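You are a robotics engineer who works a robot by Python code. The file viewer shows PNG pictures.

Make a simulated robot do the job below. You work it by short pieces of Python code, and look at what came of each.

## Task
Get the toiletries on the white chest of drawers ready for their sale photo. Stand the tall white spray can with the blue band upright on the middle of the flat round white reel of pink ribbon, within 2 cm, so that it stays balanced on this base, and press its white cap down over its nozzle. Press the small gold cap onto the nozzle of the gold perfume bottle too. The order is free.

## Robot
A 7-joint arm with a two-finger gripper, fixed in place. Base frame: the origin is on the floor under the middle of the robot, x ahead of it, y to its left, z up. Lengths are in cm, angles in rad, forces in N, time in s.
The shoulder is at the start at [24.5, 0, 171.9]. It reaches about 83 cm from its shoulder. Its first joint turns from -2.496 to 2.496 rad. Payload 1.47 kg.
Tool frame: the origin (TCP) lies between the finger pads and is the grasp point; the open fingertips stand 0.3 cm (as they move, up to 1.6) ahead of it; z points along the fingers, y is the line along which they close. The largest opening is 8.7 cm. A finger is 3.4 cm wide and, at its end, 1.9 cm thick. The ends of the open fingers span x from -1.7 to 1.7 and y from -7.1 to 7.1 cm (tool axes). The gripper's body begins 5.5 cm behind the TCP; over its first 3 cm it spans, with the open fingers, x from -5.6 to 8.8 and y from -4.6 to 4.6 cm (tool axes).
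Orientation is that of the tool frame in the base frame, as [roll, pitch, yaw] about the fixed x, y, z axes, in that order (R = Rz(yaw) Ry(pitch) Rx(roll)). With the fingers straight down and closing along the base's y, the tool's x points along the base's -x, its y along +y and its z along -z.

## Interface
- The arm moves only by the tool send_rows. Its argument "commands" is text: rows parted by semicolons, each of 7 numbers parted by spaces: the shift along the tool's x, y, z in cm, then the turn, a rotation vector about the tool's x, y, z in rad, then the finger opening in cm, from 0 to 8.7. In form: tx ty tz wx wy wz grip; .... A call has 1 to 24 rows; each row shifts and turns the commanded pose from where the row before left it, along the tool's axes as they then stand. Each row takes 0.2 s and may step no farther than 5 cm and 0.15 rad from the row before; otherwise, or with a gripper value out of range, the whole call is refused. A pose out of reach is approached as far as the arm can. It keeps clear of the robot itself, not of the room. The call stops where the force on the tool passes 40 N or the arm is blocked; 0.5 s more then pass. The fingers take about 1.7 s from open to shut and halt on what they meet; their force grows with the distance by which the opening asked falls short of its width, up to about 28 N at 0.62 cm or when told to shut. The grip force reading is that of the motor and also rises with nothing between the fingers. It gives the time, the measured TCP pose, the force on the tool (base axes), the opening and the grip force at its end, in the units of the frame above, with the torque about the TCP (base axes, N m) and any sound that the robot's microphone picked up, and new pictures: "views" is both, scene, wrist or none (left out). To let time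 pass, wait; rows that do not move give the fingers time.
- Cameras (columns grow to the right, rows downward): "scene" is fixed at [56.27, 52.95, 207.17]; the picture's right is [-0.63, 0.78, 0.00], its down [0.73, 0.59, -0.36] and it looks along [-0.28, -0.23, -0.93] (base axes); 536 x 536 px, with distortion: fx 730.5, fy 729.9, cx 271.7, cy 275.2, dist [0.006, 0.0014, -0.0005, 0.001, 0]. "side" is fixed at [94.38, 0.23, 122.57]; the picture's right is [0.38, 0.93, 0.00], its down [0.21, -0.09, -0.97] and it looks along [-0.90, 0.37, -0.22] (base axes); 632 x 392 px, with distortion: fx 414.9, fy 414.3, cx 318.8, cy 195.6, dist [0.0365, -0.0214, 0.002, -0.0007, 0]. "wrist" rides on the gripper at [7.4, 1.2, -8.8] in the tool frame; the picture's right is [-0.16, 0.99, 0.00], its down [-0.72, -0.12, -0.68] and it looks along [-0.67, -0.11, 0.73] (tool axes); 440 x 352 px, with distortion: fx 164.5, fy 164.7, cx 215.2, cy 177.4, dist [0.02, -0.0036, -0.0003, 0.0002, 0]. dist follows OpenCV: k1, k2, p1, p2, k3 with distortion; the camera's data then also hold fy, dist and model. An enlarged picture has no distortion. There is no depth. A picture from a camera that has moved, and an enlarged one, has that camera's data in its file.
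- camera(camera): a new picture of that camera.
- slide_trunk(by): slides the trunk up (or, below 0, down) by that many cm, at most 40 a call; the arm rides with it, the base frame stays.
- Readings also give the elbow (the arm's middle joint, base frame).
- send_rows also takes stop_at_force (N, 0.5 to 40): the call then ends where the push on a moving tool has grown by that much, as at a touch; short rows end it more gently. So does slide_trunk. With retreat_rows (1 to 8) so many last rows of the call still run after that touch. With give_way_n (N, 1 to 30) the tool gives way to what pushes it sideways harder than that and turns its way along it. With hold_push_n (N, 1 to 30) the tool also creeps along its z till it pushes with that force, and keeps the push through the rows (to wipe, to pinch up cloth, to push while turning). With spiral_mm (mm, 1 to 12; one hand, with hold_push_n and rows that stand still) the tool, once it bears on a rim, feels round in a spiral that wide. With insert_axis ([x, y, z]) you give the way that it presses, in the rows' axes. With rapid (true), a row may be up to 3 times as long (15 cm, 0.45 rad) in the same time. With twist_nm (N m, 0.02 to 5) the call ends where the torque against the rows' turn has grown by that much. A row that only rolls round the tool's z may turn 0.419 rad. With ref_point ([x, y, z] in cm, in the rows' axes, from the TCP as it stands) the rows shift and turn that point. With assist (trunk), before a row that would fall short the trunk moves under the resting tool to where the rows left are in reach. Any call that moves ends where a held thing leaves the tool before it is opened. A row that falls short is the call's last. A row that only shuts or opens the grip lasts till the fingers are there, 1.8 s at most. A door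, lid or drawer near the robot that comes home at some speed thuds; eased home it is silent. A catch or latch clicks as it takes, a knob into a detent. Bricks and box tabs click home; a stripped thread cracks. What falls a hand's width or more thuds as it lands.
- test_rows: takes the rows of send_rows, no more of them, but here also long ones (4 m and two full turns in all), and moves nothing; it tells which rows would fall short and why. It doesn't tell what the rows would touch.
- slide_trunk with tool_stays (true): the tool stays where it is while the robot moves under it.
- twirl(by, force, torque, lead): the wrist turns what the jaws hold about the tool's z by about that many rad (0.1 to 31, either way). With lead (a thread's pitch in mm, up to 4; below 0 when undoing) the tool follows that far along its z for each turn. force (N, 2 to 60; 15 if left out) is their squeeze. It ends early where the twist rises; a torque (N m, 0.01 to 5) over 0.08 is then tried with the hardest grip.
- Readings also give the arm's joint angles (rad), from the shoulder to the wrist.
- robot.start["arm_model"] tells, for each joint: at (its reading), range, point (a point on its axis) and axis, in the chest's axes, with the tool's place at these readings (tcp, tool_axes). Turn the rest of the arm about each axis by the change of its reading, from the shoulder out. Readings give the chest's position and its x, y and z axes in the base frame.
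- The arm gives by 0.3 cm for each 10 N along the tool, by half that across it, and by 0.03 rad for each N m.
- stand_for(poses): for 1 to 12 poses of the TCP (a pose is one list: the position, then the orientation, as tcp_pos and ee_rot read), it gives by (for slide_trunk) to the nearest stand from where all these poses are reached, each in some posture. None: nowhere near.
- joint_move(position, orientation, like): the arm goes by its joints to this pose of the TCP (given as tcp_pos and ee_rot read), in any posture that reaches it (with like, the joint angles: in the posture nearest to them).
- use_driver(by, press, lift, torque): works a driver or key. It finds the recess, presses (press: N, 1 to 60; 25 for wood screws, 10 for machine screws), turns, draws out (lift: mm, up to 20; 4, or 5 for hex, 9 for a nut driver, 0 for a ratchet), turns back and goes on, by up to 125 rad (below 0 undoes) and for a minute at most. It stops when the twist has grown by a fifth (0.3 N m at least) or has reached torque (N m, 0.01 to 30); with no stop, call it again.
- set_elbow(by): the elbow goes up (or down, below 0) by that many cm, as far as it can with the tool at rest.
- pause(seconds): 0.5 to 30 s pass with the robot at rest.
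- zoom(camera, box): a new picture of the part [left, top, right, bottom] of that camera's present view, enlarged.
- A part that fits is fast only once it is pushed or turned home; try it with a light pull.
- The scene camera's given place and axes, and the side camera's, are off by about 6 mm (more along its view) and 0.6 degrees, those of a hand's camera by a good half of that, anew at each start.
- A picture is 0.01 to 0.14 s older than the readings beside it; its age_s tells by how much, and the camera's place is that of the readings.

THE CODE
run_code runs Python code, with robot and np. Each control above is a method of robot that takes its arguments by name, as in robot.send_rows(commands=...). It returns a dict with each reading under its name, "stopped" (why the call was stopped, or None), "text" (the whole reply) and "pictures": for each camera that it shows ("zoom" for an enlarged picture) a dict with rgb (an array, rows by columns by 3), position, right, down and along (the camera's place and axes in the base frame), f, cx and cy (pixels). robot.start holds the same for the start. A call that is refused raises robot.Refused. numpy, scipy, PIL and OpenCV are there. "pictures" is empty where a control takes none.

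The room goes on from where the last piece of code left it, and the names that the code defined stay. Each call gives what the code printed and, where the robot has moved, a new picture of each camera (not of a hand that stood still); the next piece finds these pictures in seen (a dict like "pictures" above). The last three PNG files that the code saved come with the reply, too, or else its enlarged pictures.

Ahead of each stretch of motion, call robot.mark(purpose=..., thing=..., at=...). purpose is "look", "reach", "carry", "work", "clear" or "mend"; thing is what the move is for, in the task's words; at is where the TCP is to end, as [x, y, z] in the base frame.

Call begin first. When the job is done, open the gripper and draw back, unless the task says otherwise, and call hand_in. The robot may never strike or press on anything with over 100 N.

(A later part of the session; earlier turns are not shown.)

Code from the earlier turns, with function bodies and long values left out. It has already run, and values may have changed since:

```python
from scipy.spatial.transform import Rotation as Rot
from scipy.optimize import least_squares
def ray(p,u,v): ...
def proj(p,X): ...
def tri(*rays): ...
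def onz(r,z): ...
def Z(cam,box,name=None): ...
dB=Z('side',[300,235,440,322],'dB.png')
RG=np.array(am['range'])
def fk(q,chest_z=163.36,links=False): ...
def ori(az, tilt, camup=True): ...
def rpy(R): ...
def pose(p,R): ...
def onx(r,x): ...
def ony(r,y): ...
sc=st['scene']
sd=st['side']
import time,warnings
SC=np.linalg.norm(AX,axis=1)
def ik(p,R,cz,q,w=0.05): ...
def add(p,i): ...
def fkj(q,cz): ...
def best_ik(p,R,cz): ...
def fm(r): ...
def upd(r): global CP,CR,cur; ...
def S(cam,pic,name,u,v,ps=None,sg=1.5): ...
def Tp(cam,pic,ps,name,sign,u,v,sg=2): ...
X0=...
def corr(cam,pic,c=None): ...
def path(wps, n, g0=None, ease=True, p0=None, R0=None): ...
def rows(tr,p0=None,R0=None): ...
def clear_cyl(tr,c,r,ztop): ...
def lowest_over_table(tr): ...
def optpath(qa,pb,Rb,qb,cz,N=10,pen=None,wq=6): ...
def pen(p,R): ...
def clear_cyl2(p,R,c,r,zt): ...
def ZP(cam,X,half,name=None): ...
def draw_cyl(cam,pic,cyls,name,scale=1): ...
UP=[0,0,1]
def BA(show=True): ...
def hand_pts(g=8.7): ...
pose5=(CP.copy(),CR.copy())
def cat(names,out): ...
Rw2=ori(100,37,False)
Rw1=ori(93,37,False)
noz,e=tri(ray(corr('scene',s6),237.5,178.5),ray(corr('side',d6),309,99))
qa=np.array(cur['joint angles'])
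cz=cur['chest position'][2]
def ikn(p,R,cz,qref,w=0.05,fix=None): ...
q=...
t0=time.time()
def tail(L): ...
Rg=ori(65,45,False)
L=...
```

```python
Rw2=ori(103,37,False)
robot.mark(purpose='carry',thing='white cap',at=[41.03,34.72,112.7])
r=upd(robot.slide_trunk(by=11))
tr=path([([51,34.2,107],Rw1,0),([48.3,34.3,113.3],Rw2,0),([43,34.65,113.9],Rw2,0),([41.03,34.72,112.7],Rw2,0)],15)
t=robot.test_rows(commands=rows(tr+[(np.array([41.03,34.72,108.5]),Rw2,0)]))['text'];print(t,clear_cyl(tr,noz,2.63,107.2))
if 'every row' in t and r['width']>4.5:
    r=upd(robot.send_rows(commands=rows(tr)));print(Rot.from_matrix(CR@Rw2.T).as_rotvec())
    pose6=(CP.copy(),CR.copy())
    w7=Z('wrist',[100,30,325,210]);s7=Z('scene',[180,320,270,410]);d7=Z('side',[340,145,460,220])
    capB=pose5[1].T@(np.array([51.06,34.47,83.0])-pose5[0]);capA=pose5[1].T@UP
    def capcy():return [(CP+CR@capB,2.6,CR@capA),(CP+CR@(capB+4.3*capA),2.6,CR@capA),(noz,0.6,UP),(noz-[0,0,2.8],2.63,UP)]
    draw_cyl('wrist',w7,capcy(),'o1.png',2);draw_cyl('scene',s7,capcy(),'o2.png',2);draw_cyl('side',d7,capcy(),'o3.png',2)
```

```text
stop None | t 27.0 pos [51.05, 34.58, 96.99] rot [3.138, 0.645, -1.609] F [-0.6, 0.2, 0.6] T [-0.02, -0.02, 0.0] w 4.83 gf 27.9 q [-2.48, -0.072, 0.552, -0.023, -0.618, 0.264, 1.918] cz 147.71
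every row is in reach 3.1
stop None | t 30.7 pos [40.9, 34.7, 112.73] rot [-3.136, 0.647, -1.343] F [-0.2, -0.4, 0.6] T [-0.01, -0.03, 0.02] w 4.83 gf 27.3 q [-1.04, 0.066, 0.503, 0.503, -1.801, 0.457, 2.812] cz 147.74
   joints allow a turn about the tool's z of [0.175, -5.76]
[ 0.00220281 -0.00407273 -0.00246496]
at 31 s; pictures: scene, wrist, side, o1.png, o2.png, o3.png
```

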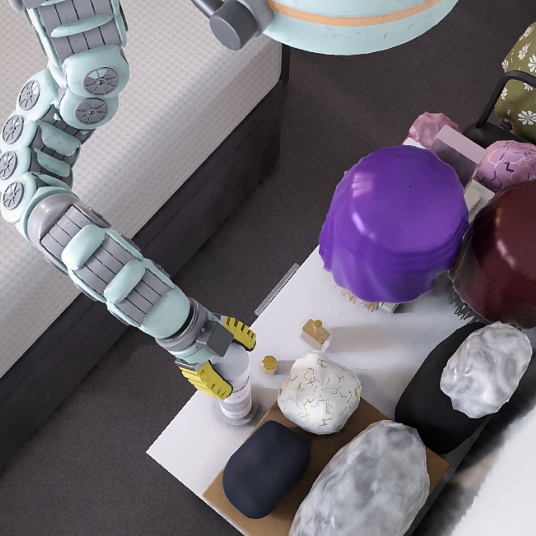

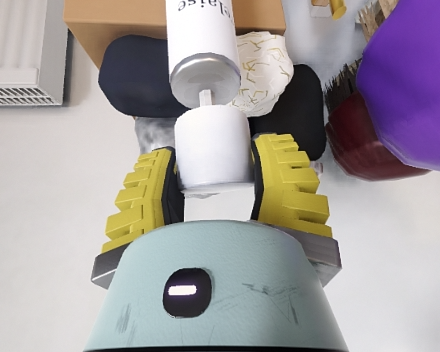

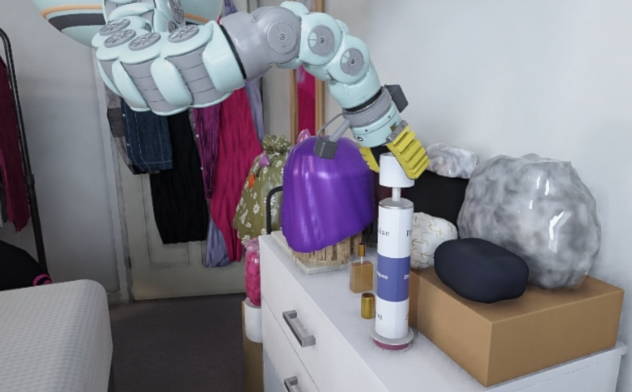

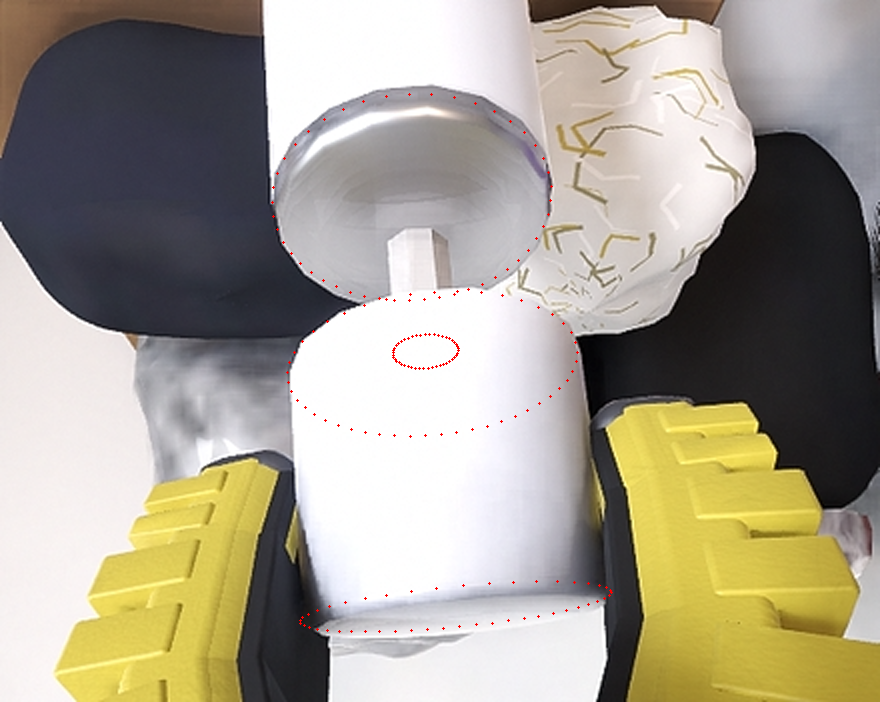

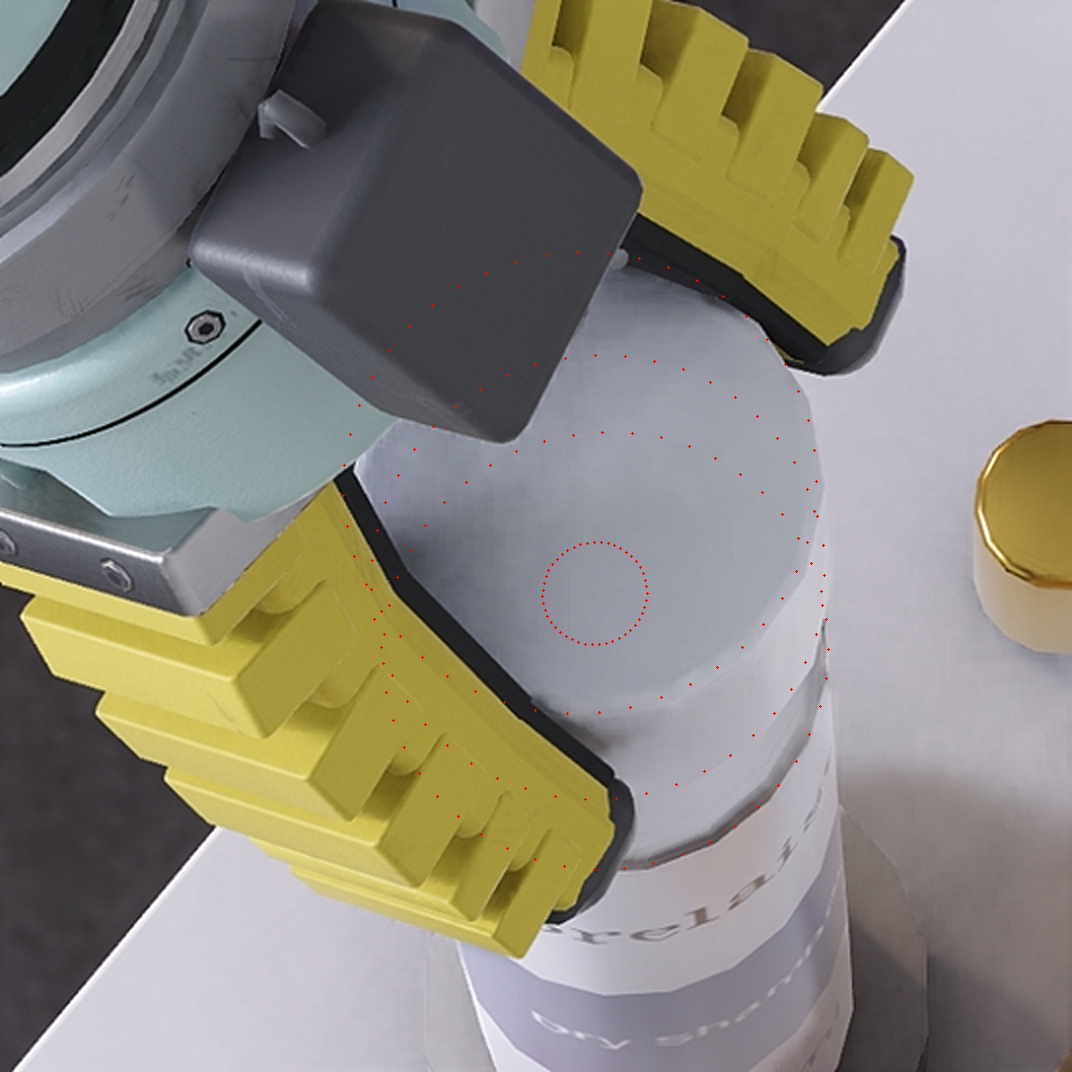

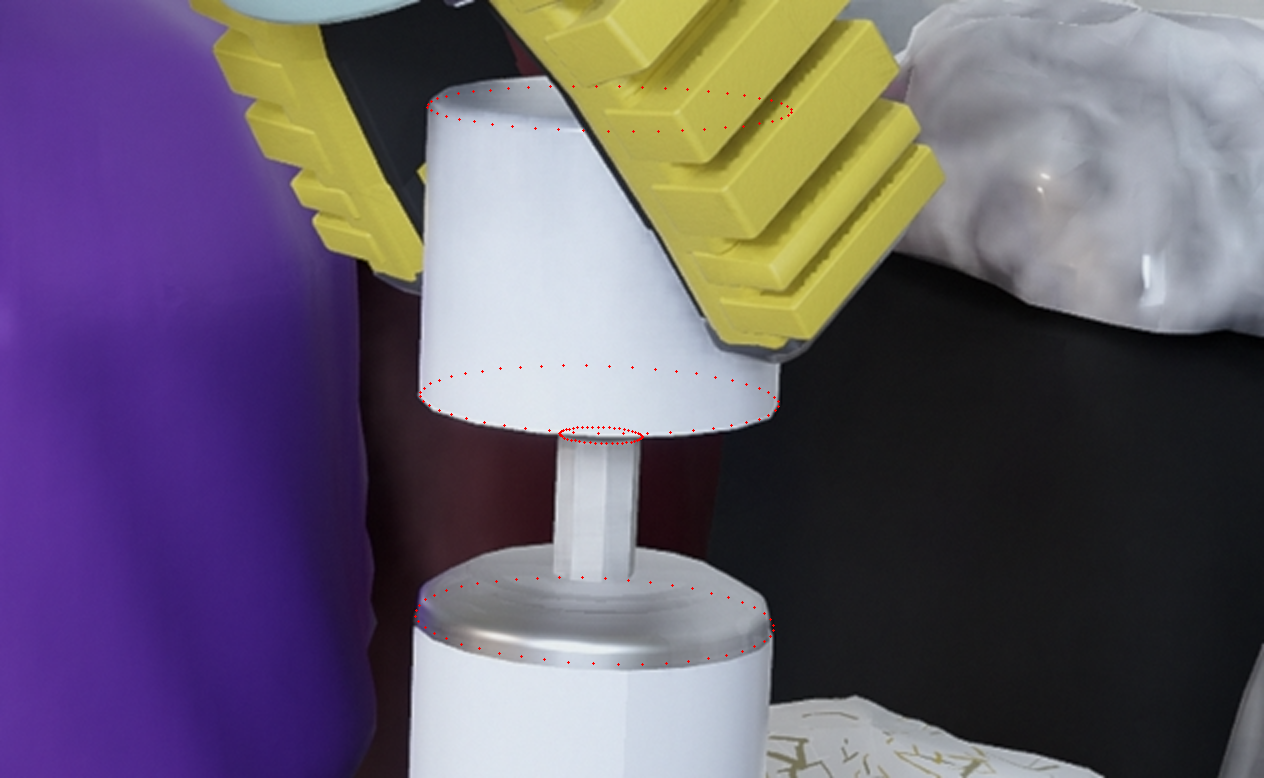

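```python
def axis_from(edges):
    # edges: list of (cam,pic,(uL,vL),(uR,vR)); upright cylinder -> xy, radius
    A=[];b=[];info=[]
    for cam,pic,l,r_ in edges:
        o,d1_=ray(corr(cam,pic),*l);_,d2_=ray(corr(cam,pic),*r_)
        h1=d1_[:2]/np.linalg.norm(d1_[:2]);h2=d2_[:2]/np.linalg.norm(d2_[:2]);h=(h1+h2)/np.linalg.norm(h1+h2)
        n=np.array([-h[1],h[0]]);A.append(n);b.append(n@o[:2]);info.append((o[:2],abs(n@h1)))
    c=np.linalg.lstsq(np.array(A),np.array(b),rcond=None)[0]
    return c,[round(float(np.linalg.norm(c-o)*s),2) for o,s in info]
h=lambda u,v:(u/2-.25,v/2-.25)
cc,rr=axis_from([('side',d7,h(419,395),h(778,400)),('wrist',w7,h(289,380),h(583,355))]);print(cc,rr)
cn,rr=axis_from([('side',d7,h(413,640),h(771,645)),('wrist',w7,h(272,205),h(551,185))]);print(cn,rr)
off=cn-cc;print(off,CR@capA)
if np.linalg.norm(off)<0.35:
    xy=CP[:2]+off
    robot.mark(purpose='work',thing='white cap',at=[*xy,109.6])
    tr=[(np.r_[xy,z],Rw2,0) for z in (112.4,112.1,111.8,111.4,111.0,110.7)]
    r=upd(robot.send_rows(commands=rows(tr),stop_at_force=4,views='none'));print(Rot.from_matrix(CR@Rw2.T).as_rotvec())
    w7=Z('wrist',[100,30,325,210]);s7=Z('scene',[180,320,270,410]);d7=Z('side',[340,155,460,230])
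    draw_cyl('wrist',w7,capcy(),'o1.png',2);draw_cyl('side',d7,capcy(),'o3.png',2)
```

```text
[40.85756165 34.74204231] [2.61, 2.64]
[41.02566591 34.69105038] [2.62, 2.62]
[ 0.16810426 -0.05099193] [-0.00514454 -0.00323288  0.99998154]
stop None | t 32.3 pos [41.09, 34.62, 110.83] rot [3.136, 0.644, -1.349] F [0.2, 0.8, 0.3] T [0.03, -0.03, -0.02] w 4.83 gf 27.7 q [-1.084, 0.054, 0.497, 0.482, -1.82, 0.438, 2.756] cz 147.74
   joints allow a turn about the tool's z of [0.698, -5.76]
[-0.00272173  0.00396329 -0.00173468]
at 32 s; pictures: scene, wrist, side, o1.png, o3.png
```

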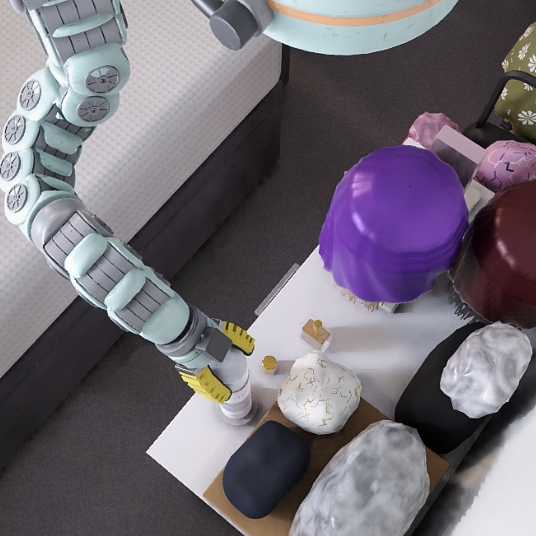

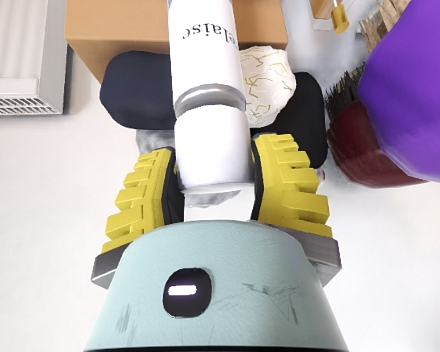

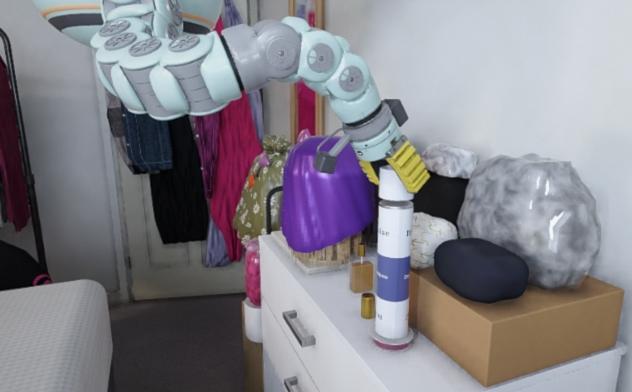

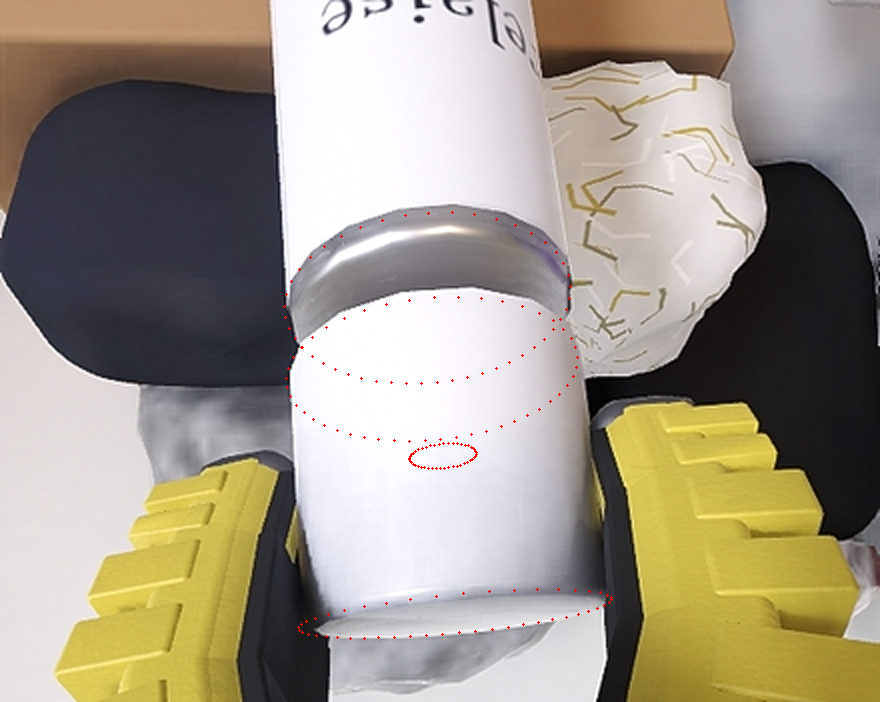

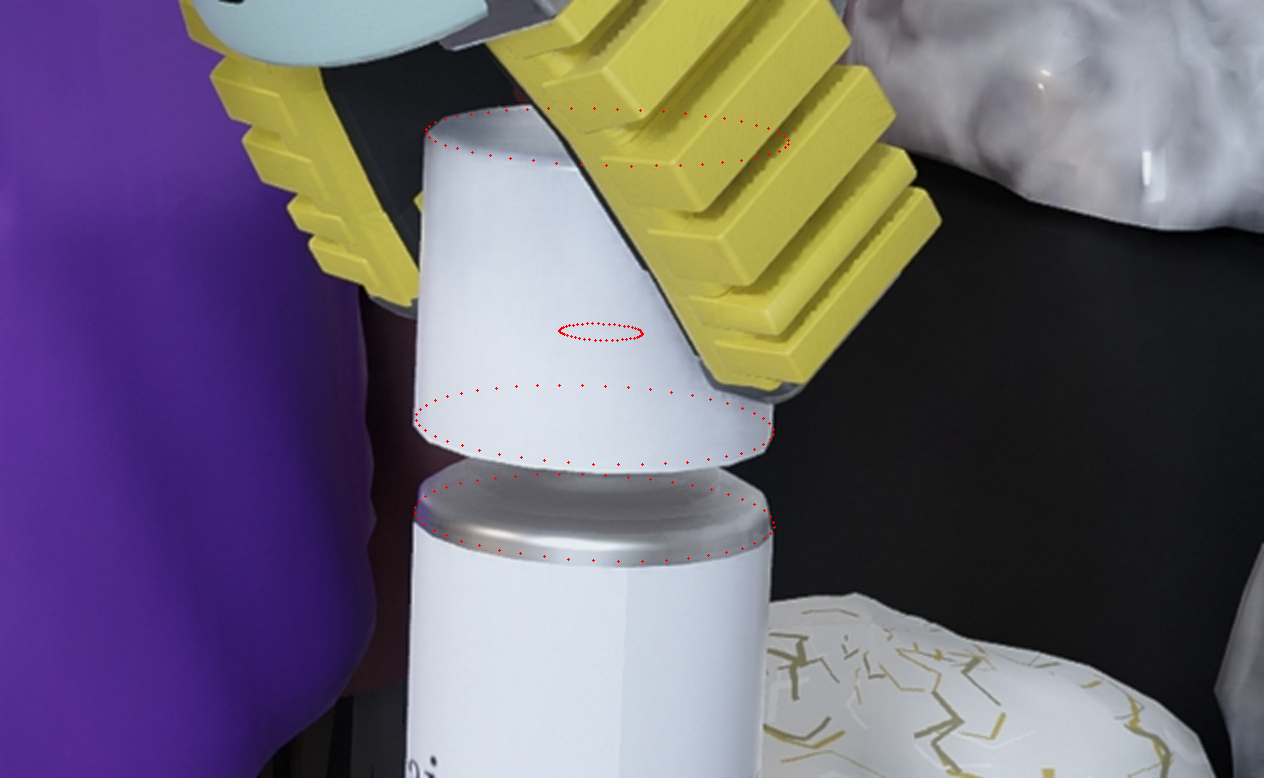

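```python
xy=CP[:2].copy();z0=CP[2]
robot.mark(purpose='work',thing='white cap',at=[*xy,109.6])
tr=[(np.r_[xy,z0-d],CR,0) for d in np.r_[0.2,0.4,np.arange(0.5,2.05,0.1)]]
r=upd(robot.send_rows(commands=rows(tr),stop_at_force=16,views='none'));print(r['text'])
w7=Z('wrist',[100,30,325,210]);s7=Z('scene',[180,320,270,410]);d7=Z('side',[340,155,460,230])
draw_cyl('wrist',w7,capcy(),'o1.png',2);draw_cyl('side',d7,capcy(),'o3.png',2)
```

```text
stop stopped in row 12: the force on the tool changed by as much as was asked; the commanded pose now lies on the row's line, as far along as the tool got | t 35.3 pos [41.09, 34.69, 110.28] rot [3.141, 0.653, -1.345] F [-0.2, 0.6, 3.9] T [0.03, 0.01, 0.01] w 4.84 gf 27.7 q [-1.098, 0.047, 0.497, 0.476, -1.826, 0.429, 2.74] cz 147.73
   joints allow a turn about the tool's z of [0.698, -5.76]
   heard snap
   stopped in row 12 the force on the tool changed by as much as was asked; the commanded pose now lies on the row's line, as far along as the tool got
clock: 35.3
tcp_pos: [41.09, 34.69, 110.28]
ee_rot: [3.141, 0.653, -1.345]
ft_force: [-0.2, 0.6, 3.9]
ft_torque: [0.03, 0.01, 0.01]
width: 4.84
grip_force: 27.7
joint angles: [-1.098, 0.047, 0.497, 0.476, -1.826, 0.429, 2.74]
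elbow: [41.76, 6.35, 124.35]
joints allow a turn about the tool's z of: [0.698, -5.76]
trunk travel left (down, up): [-85.3, 38.7]
chest position: [0.04, 0.01, 147.73]
chest axes: [[1.0, 0.0, 0.0003], [0.0, 1.0, 0.0002], [-0.0003, -0.0002, 1.0]]
heard: snap
stopped in row 12: the force on the tool changed by as much as was asked; the commanded pose now lies on the row's line, as far along as the tool got
at 35 s; pictures: scene, wrist, side, o1.png, o3.png
```

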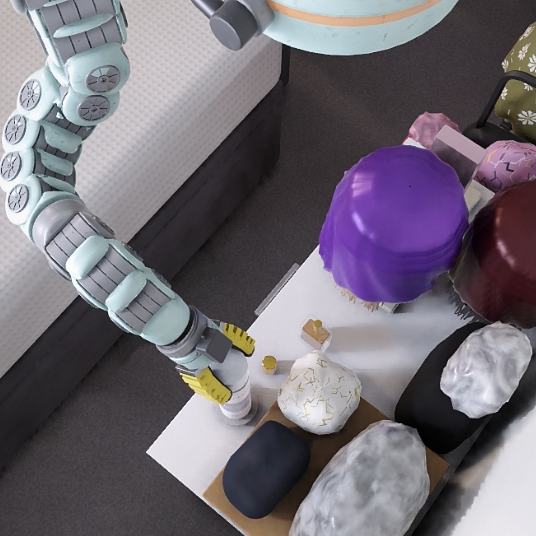

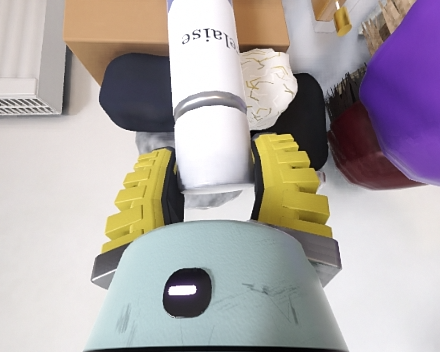

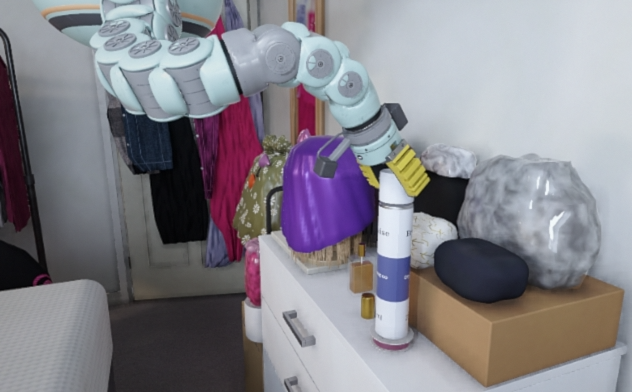

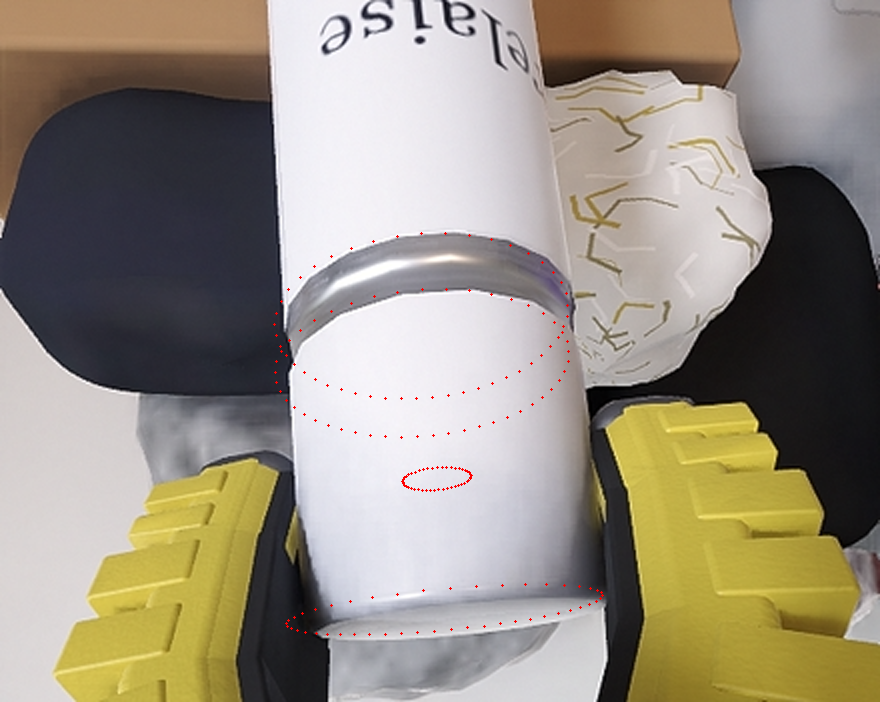

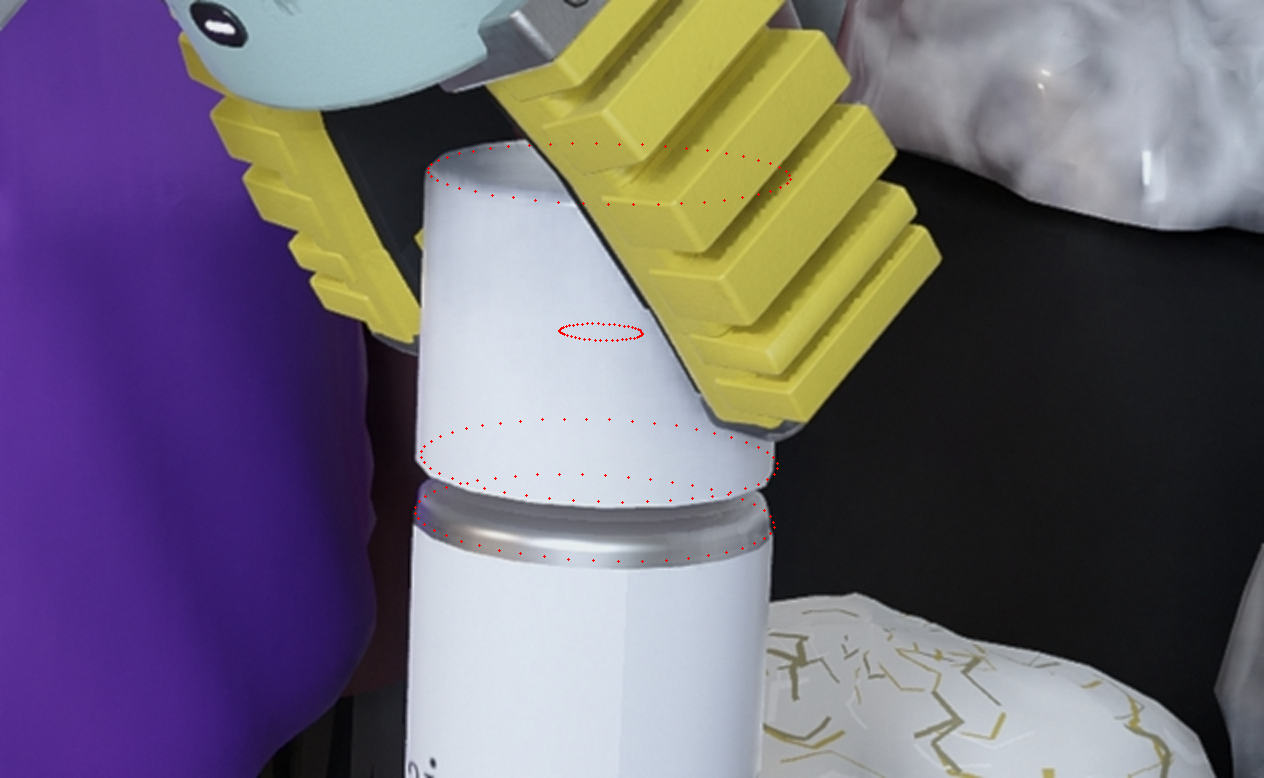

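```python
pS=CP.copy();RS=CR.copy()
robot.mark(purpose='work',thing='white cap',at=(pS+[0,0,0.4]).tolist())
tr=[(pS+[0,0,d],RS,0) for d in (0.2,0.4,0.4,0.4,0.4)]
r=upd(robot.send_rows(commands=rows(tr),views='none'))
d8=Z('side',[340,155,460,230],'o1.png');d9=Z('side',[340,300,450,368],'o2.png')
```

```text
stop None | t 36.4 pos [40.97, 34.65, 110.61] rot [3.139, 0.651, -1.345] F [0.3, -0.1, -2.7] T [-0.02, -0.02, -0.01] w 4.79 gf 27.9 q [-1.093, 0.051, 0.499, 0.478, -1.822, 0.433, 2.749] cz 147.74
   mean force [-0.4, -0.14, -2.19]
   joints allow a turn about the tool's z of [0.698, -5.76]
at 36 s; pictures: scene, wrist, side, o1.png, o2.png
```

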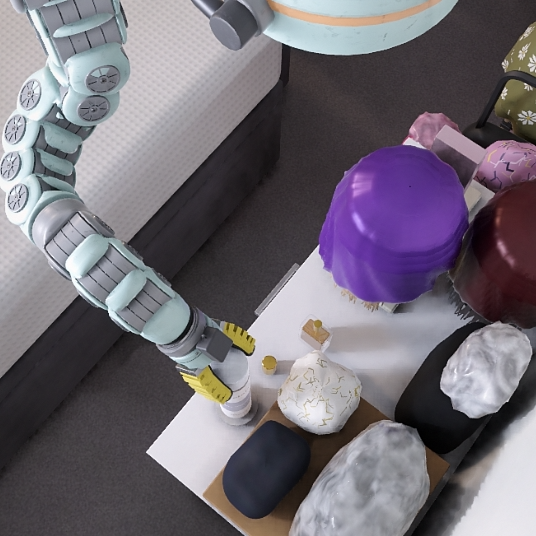

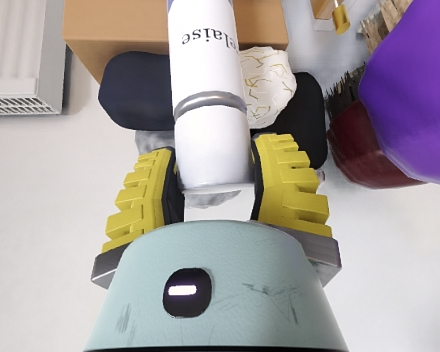

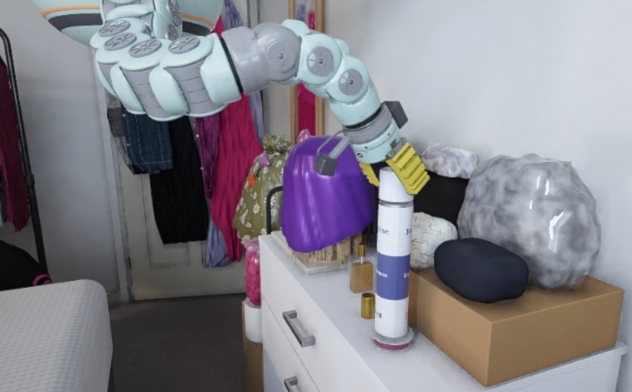

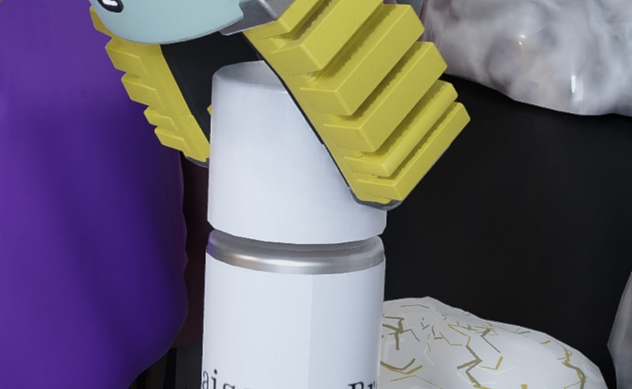

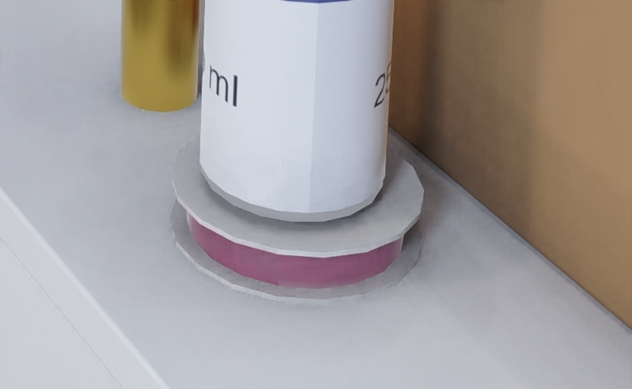

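```python
robot.mark(purpose='carry',thing='tall white spray can',at=(pS+[0,0,0.03]).tolist())
tr=[(np.r_[41.05,34.68,z],Rw2,0) for z in (110.45,110.33,110.33,110.33)]
r=upd(robot.send_rows(commands=rows(tr),views='none'))
sW=Z('scene',[250,215,480,445],'o1.png');wW=Z('wrist',[220,0,440,176],'o2.png')
print('wig',axis_from([('scene',sc,(319,245),(468,205)),('side',sd,(282,215),(375,200))]))
for z in (90,95,100):print(z,[onz(ray(corr('scene',sc),*a),z)[:2].tolist() for a in [(319,245),(325,268),(340,287),(370,302),(400,303)]])
print('white',tri(ray(corr('scene',sc),319,392),ray(corr('side',sd),421,240)))
print([onz(ray(corr('scene',sc),*a),97.5)[:2].tolist() for a in [(277,400),(283,381),(296,360),(317,350),(340,363),(360,380)]])
pn=X0['perf_noz'];g=X0['gold']
draw_cyl('side',dB,[(pn,0.68,UP),(pn-[0,0,2.5],0.68,UP),(g,1.25,UP),([g[0],g[1],83.0],1.25,UP)],'o3.png',2)
```

```text
stop None | t 37.3 pos [41.27, 34.68, 110.19] rot [-3.14, 0.64, -1.345] F [0.1, -0.4, -0.5] T [-0.01, 0.02, -0.01] w 4.79 gf 28.0 q [-1.103, 0.051, 0.499, 0.475, -1.829, 0.433, 2.745] cz 147.74
   mean force [0.37, -0.42, -1.19]
   joints allow a turn about the tool's z of [0.698, -5.76]
wig (array([ 7.32873869, 37.93908335]), [9.54, 10.87])
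90 [[11.25, 29.22], [14.05, 32.62], [15.26, 36.72], [14.28, 42.31], [11.26, 46.4]]
95 [[13.17, 30.24], [15.85, 33.5], [17.0, 37.42], [16.07, 42.77], [13.18, 46.69]]
100 [[15.09, 31.26], [17.65, 34.38], [18.75, 38.12], [17.86, 43.24], [15.1, 46.98]]
white (array([33.38, 45.31, 96.69]), [0.06, 0.06])
[[38.42, 41.08], [35.56, 40.0], [31.73, 39.56], [28.45, 41.14], [27.9, 45.15], [28.15, 49.12]]
at 37 s; pictures: scene, wrist, side, o1.png, o2.png, o3.png
```

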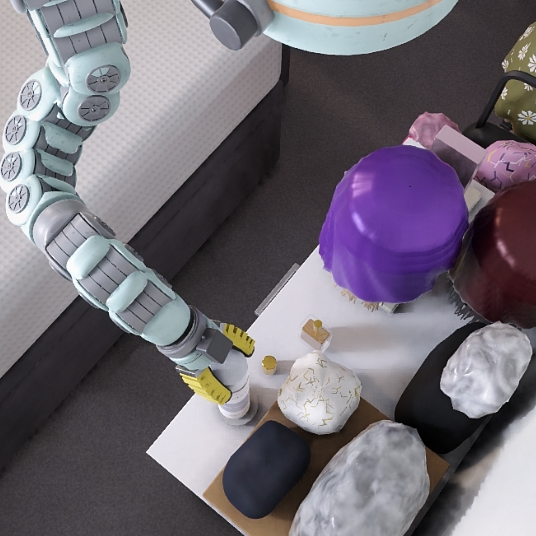

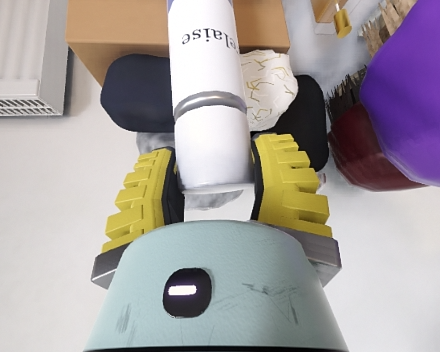

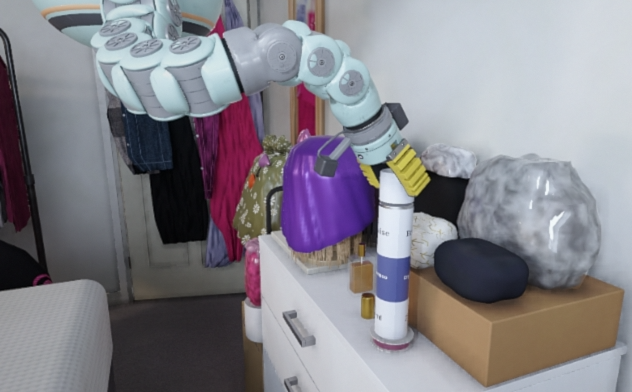

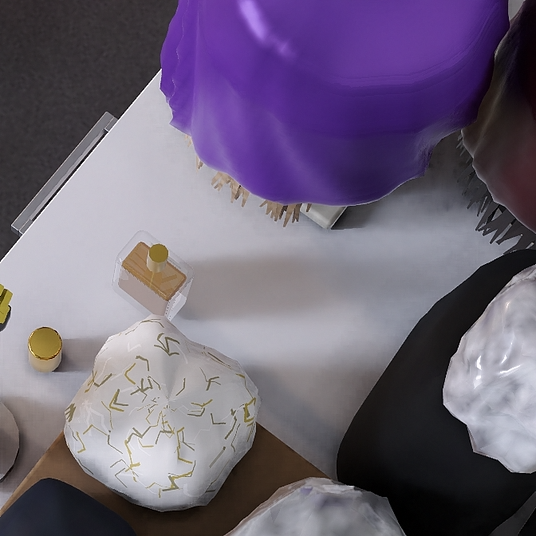

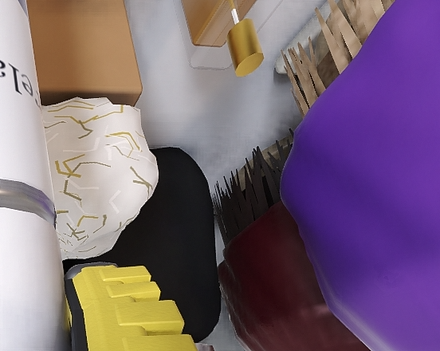

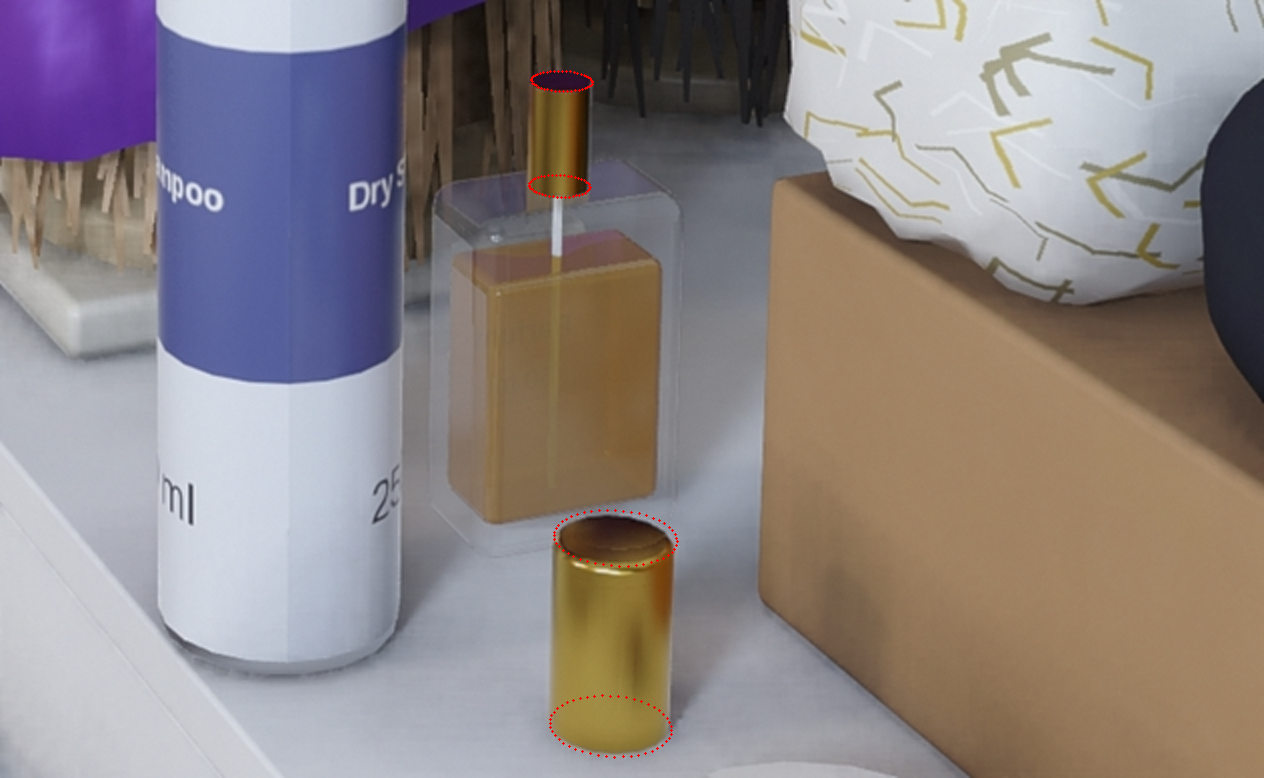

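```python
pg=np.array([32.55,34.95,86.1])
for az in (55,62,70,78):
    R=ori(az,42,False)
    print(az,'gold: can',clear_cyl([(pg,R,3.8),(pg+[0,0,8],R,2.4)],noz,2.63,112),'reel',clear_cyl([(pg,R,3.8)],noz,3.55,84.6),'perf',clear_cyl([(pg,R,3.8)],pn,3.0,91.3),
      '| perf: wig',clear_cyl([(np.r_[pn[:2],94.4],R,4.2)],[6,38.5],10.8,112),'white',clear_cyl([(np.r_[pn[:2],94.4],R,4.2)],[33.4,45.3],6.6,101))
Rg=ori(62,42,False);Rp=ori(72,42,False)
p0=CP.copy()
TAIL=[(pg+[-0.3,-0.5,8],Rg,0),(np.array([27,36.5,98.5]),Rp,0),(np.r_[pn[:2],98],Rp,0),(np.r_[pn[:2],93.5],Rp,0),(np.r_[pn[:2],94.4]-10*Rp[:,2],Rp,0)]
cand={}
for i,(via,azv,tv) in enumerate([([31,27,93],85,50),([31,27,92],90,55),([31,27,92],80,55),([32,26,94],90,60),([31,27,93],80,60),([31,27,93],75,65),([31,27,93],90,65),([31,27,91],95,50)]):
    W=[(p0-5*Rw2[:,2],Rw2,6.8),(np.array([40.5,27.5,112]),ori(105,39,False),6.5),(np.array([37,25.5,102]),ori(103,48,False),5),(np.array(via),ori(azv,tv,False),3.8),(pg-4.5*Rg[:,2],Rg,3.8),(pg,Rg,3.8)]
    cand[i]=W
    print(i,via,azv,tv,robot.test_rows(commands=rows(W+TAIL))['text'][:130])
```

```text
55 gold: can 1.4 reel 1.36 perf 1.25 | perf: wig -0.15 white 2.35
62 gold: can 1.32 reel 1.15 perf 1.47 | perf: wig 0.95 white 1.87
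70 gold: can 1.22 reel 1.04 perf 1.69 | perf: wig 1.5 white 1.4
78 gold: can 1.32 reel 1.06 perf 1.75 | perf: wig 1.94 white 1.03
0 [31, 27, 93] 85 50 would fall short: row 5 (row 5: the arm would meet the robot's body; short by 0.8 cm and 0.052 rad; another posture of the arm rea
1 [31, 27, 92] 90 55 every row is in reach
2 [31, 27, 92] 80 55 every row is in reach
3 [32, 26, 94] 90 60 every row is in reach
4 [31, 27, 93] 80 60 every row is in reach
5 [31, 27, 93] 75 65 every row is in reach
6 [31, 27, 93] 90 65 every row is in reach
7 [31, 27, 91] 95 50 would fall short: row 5 (row 5: the arm would meet the robot's body; short by 0.5 cm and 0.052 rad; another posture of the arm rea
at 37 s; pictures: scene, wrist, side
```

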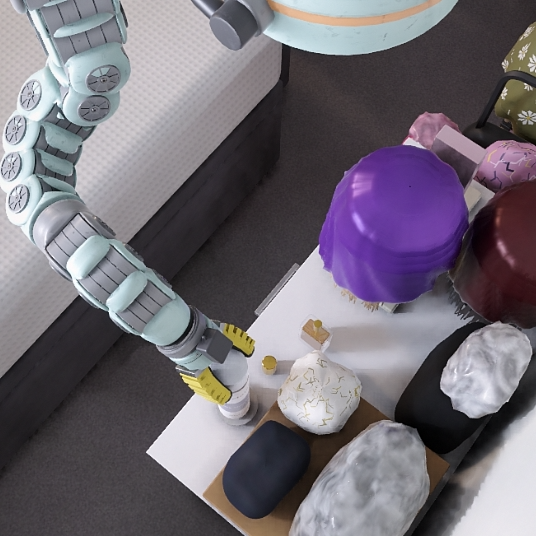

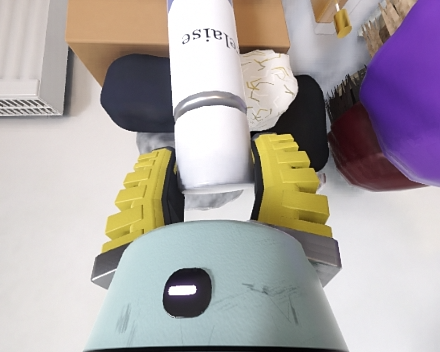

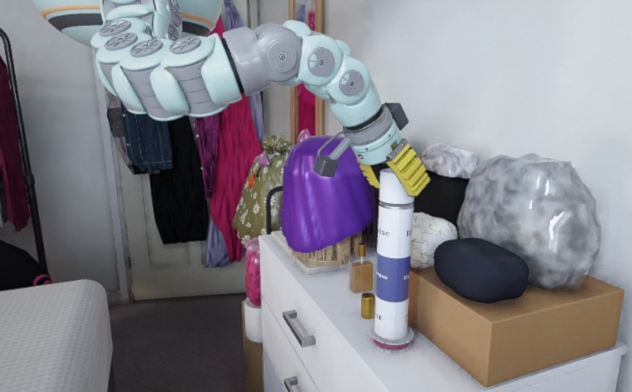

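```python
Rg=ori(68,42,False);Rp=ori(70,42,False)
TAIL=[(pg+[-0.3,-0.5,8],Rg,0),(np.array([27,36.5,98.5]),Rp,0),(np.r_[pn[:2],98],Rp,0),(np.r_[pn[:2],93.5],Rp,0),(np.r_[pn[:2],94.4]-10*Rp[:,2],Rp,0)]
robot.mark(purpose='clear',thing='white cap',at=[42.2,29.8,110.6])
r=upd(robot.send_rows(commands='0 0 0 0 0 0 6.9',views='none'))
hd=np.array([np.cos(np.radians(103)),np.sin(np.radians(103)),0])
W=[(CP-4.8*hd+[0,0,0.5],Rw2,6.9),(np.array([40.8,26.5,107.5]),ori(105,42,False),6.5),(np.array([36,25.5,100]),ori(100,52,False),5),(np.array([31,27,93]),ori(80,60,False),3.8),(pg-4.0*Rg[:,2],Rg,3.8)]
tr=path(W,18)
cl=[float(clear_cyl([t],noz,2.63,112)) for t in tr];print(cl)
t=robot.test_rows(commands=rows(tr+[(pg,Rg,3.8)]+TAIL))['text'];print(t)
if 'every row' in t and min(cl)>0.5 and r['width']>6.5:
    robot.mark(purpose='reach',thing='small gold cap',at=pg.tolist())
    r=upd(robot.send_rows(commands=rows(tr)));print(Rot.from_matrix(CR@Rg.T).as_rotvec())
    w8=Z('wrist',[110,30,335,210]);s8=Z('scene',[190,280,340,430]);d8=Z('side',[280,240,440,340])
    cy=[(g,1.2,UP),([g[0],g[1],83.05],1.22,UP)]
    draw_cyl('wrist',w8,cy,'o1.png',2);draw_cyl('scene',s8,cy,'o2.png');draw_cyl('side',d8,cy,'o3.png')
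```

```text
stop None | t 38.3 pos [41.28, 34.68, 110.2] rot [-3.14, 0.64, -1.345] F [-0.2, 0.4, 0.3] T [0.05, 0.01, 0.02] w 7.0 gf 2.9 q [-1.101, 0.051, 0.499, 0.475, -1.829, 0.433, 2.745] cz 147.74
   mean force [-0.24, -0.11, -0.56]
   joints allow a turn about the tool's z of [0.698, -5.76]
[0.44, 0.37, 1.41, 2.39, 2.94, 3.08, 3.28, 3.31, 3.55, 4.08, 4.81, 5.56, 5.93, 5.5, 4.72, 3.75, 3.01, 2.67]
every row is in reach
at 38 s; pictures: scene, wrist, side
```

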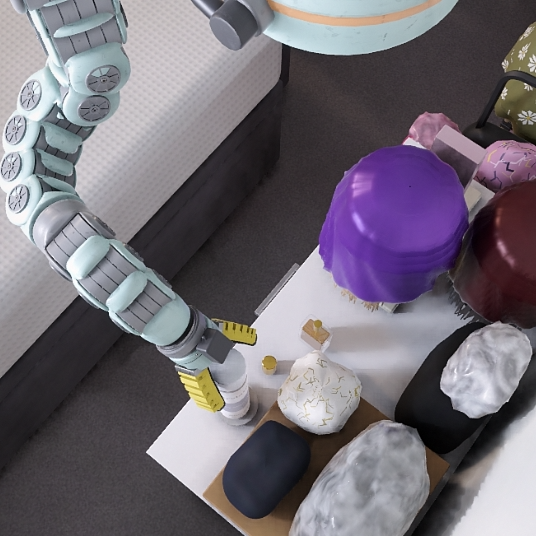

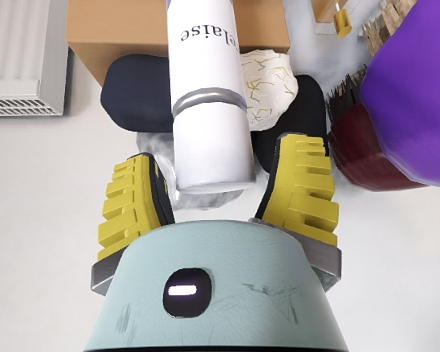

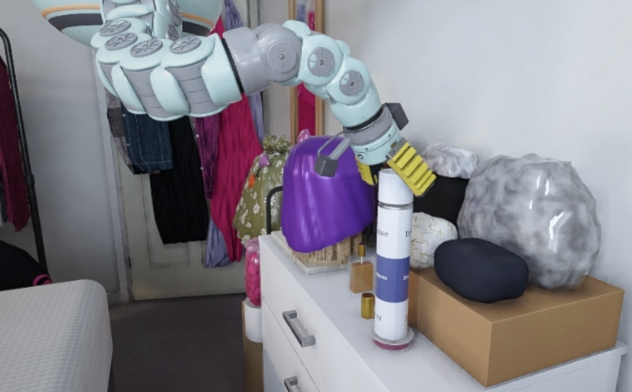

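```python
W=[(CP-2.4*hd+[-0.1,0,0.4],Rw2,7.0),(CP-4.8*hd+[-0.3,0,0.5],Rw2,7.0)]+W[1:]
tr=path(W,18)
cl=[float(clear_cyl([t],[41.12,34.7],2.63,112)) for t in tr];print(cl)
t=robot.test_rows(commands=rows(tr+[(pg,Rg,3.8)]+TAIL))['text'];print(t)
if 'every row' in t and min(cl)>0.55:
    robot.mark(purpose='reach',thing='small gold cap',at=pg.tolist())
    r=upd(robot.send_rows(commands=rows(tr)));print(Rot.from_matrix(CR@Rg.T).as_rotvec())
    w8=Z('wrist',[110,30,335,210]);s8=Z('scene',[190,280,340,430]);d8=Z('side',[280,240,440,340])
    cy=[(g,1.2,UP),([g[0],g[1],83.05],1.22,UP)]
    draw_cyl('wrist',w8,cy,'o1.png',2);draw_cyl('scene',s8,cy,'o2.png');draw_cyl('side',d8,cy,'o3.png')
```

```text
[0.74, 0.82, 1.5, 2.21, 2.88, 3.06, 3.25, 3.29, 3.55, 4.1, 4.85, 5.61, 5.97, 5.54, 4.77, 3.82, 3.08, 2.76]
every row is in reach
stop None | t 42.7 pos [31.53, 32.38, 88.98] rot [3.141, 0.731, -1.957] F [0.1, -1.1, -0.7] T [0.02, 0.05, 0.0] w 4.01 gf 4.4 q [-1.941, -0.044, 0.162, 0.297, -0.405, -0.197, 1.166] cz 147.74
   joints allow a turn about the tool's z of [4.712, -4.538]
[-0.00172342  0.00117421 -0.00183512]
at 43 s; pictures: scene, wrist, side, o1.png, o2.png, o3.png
```

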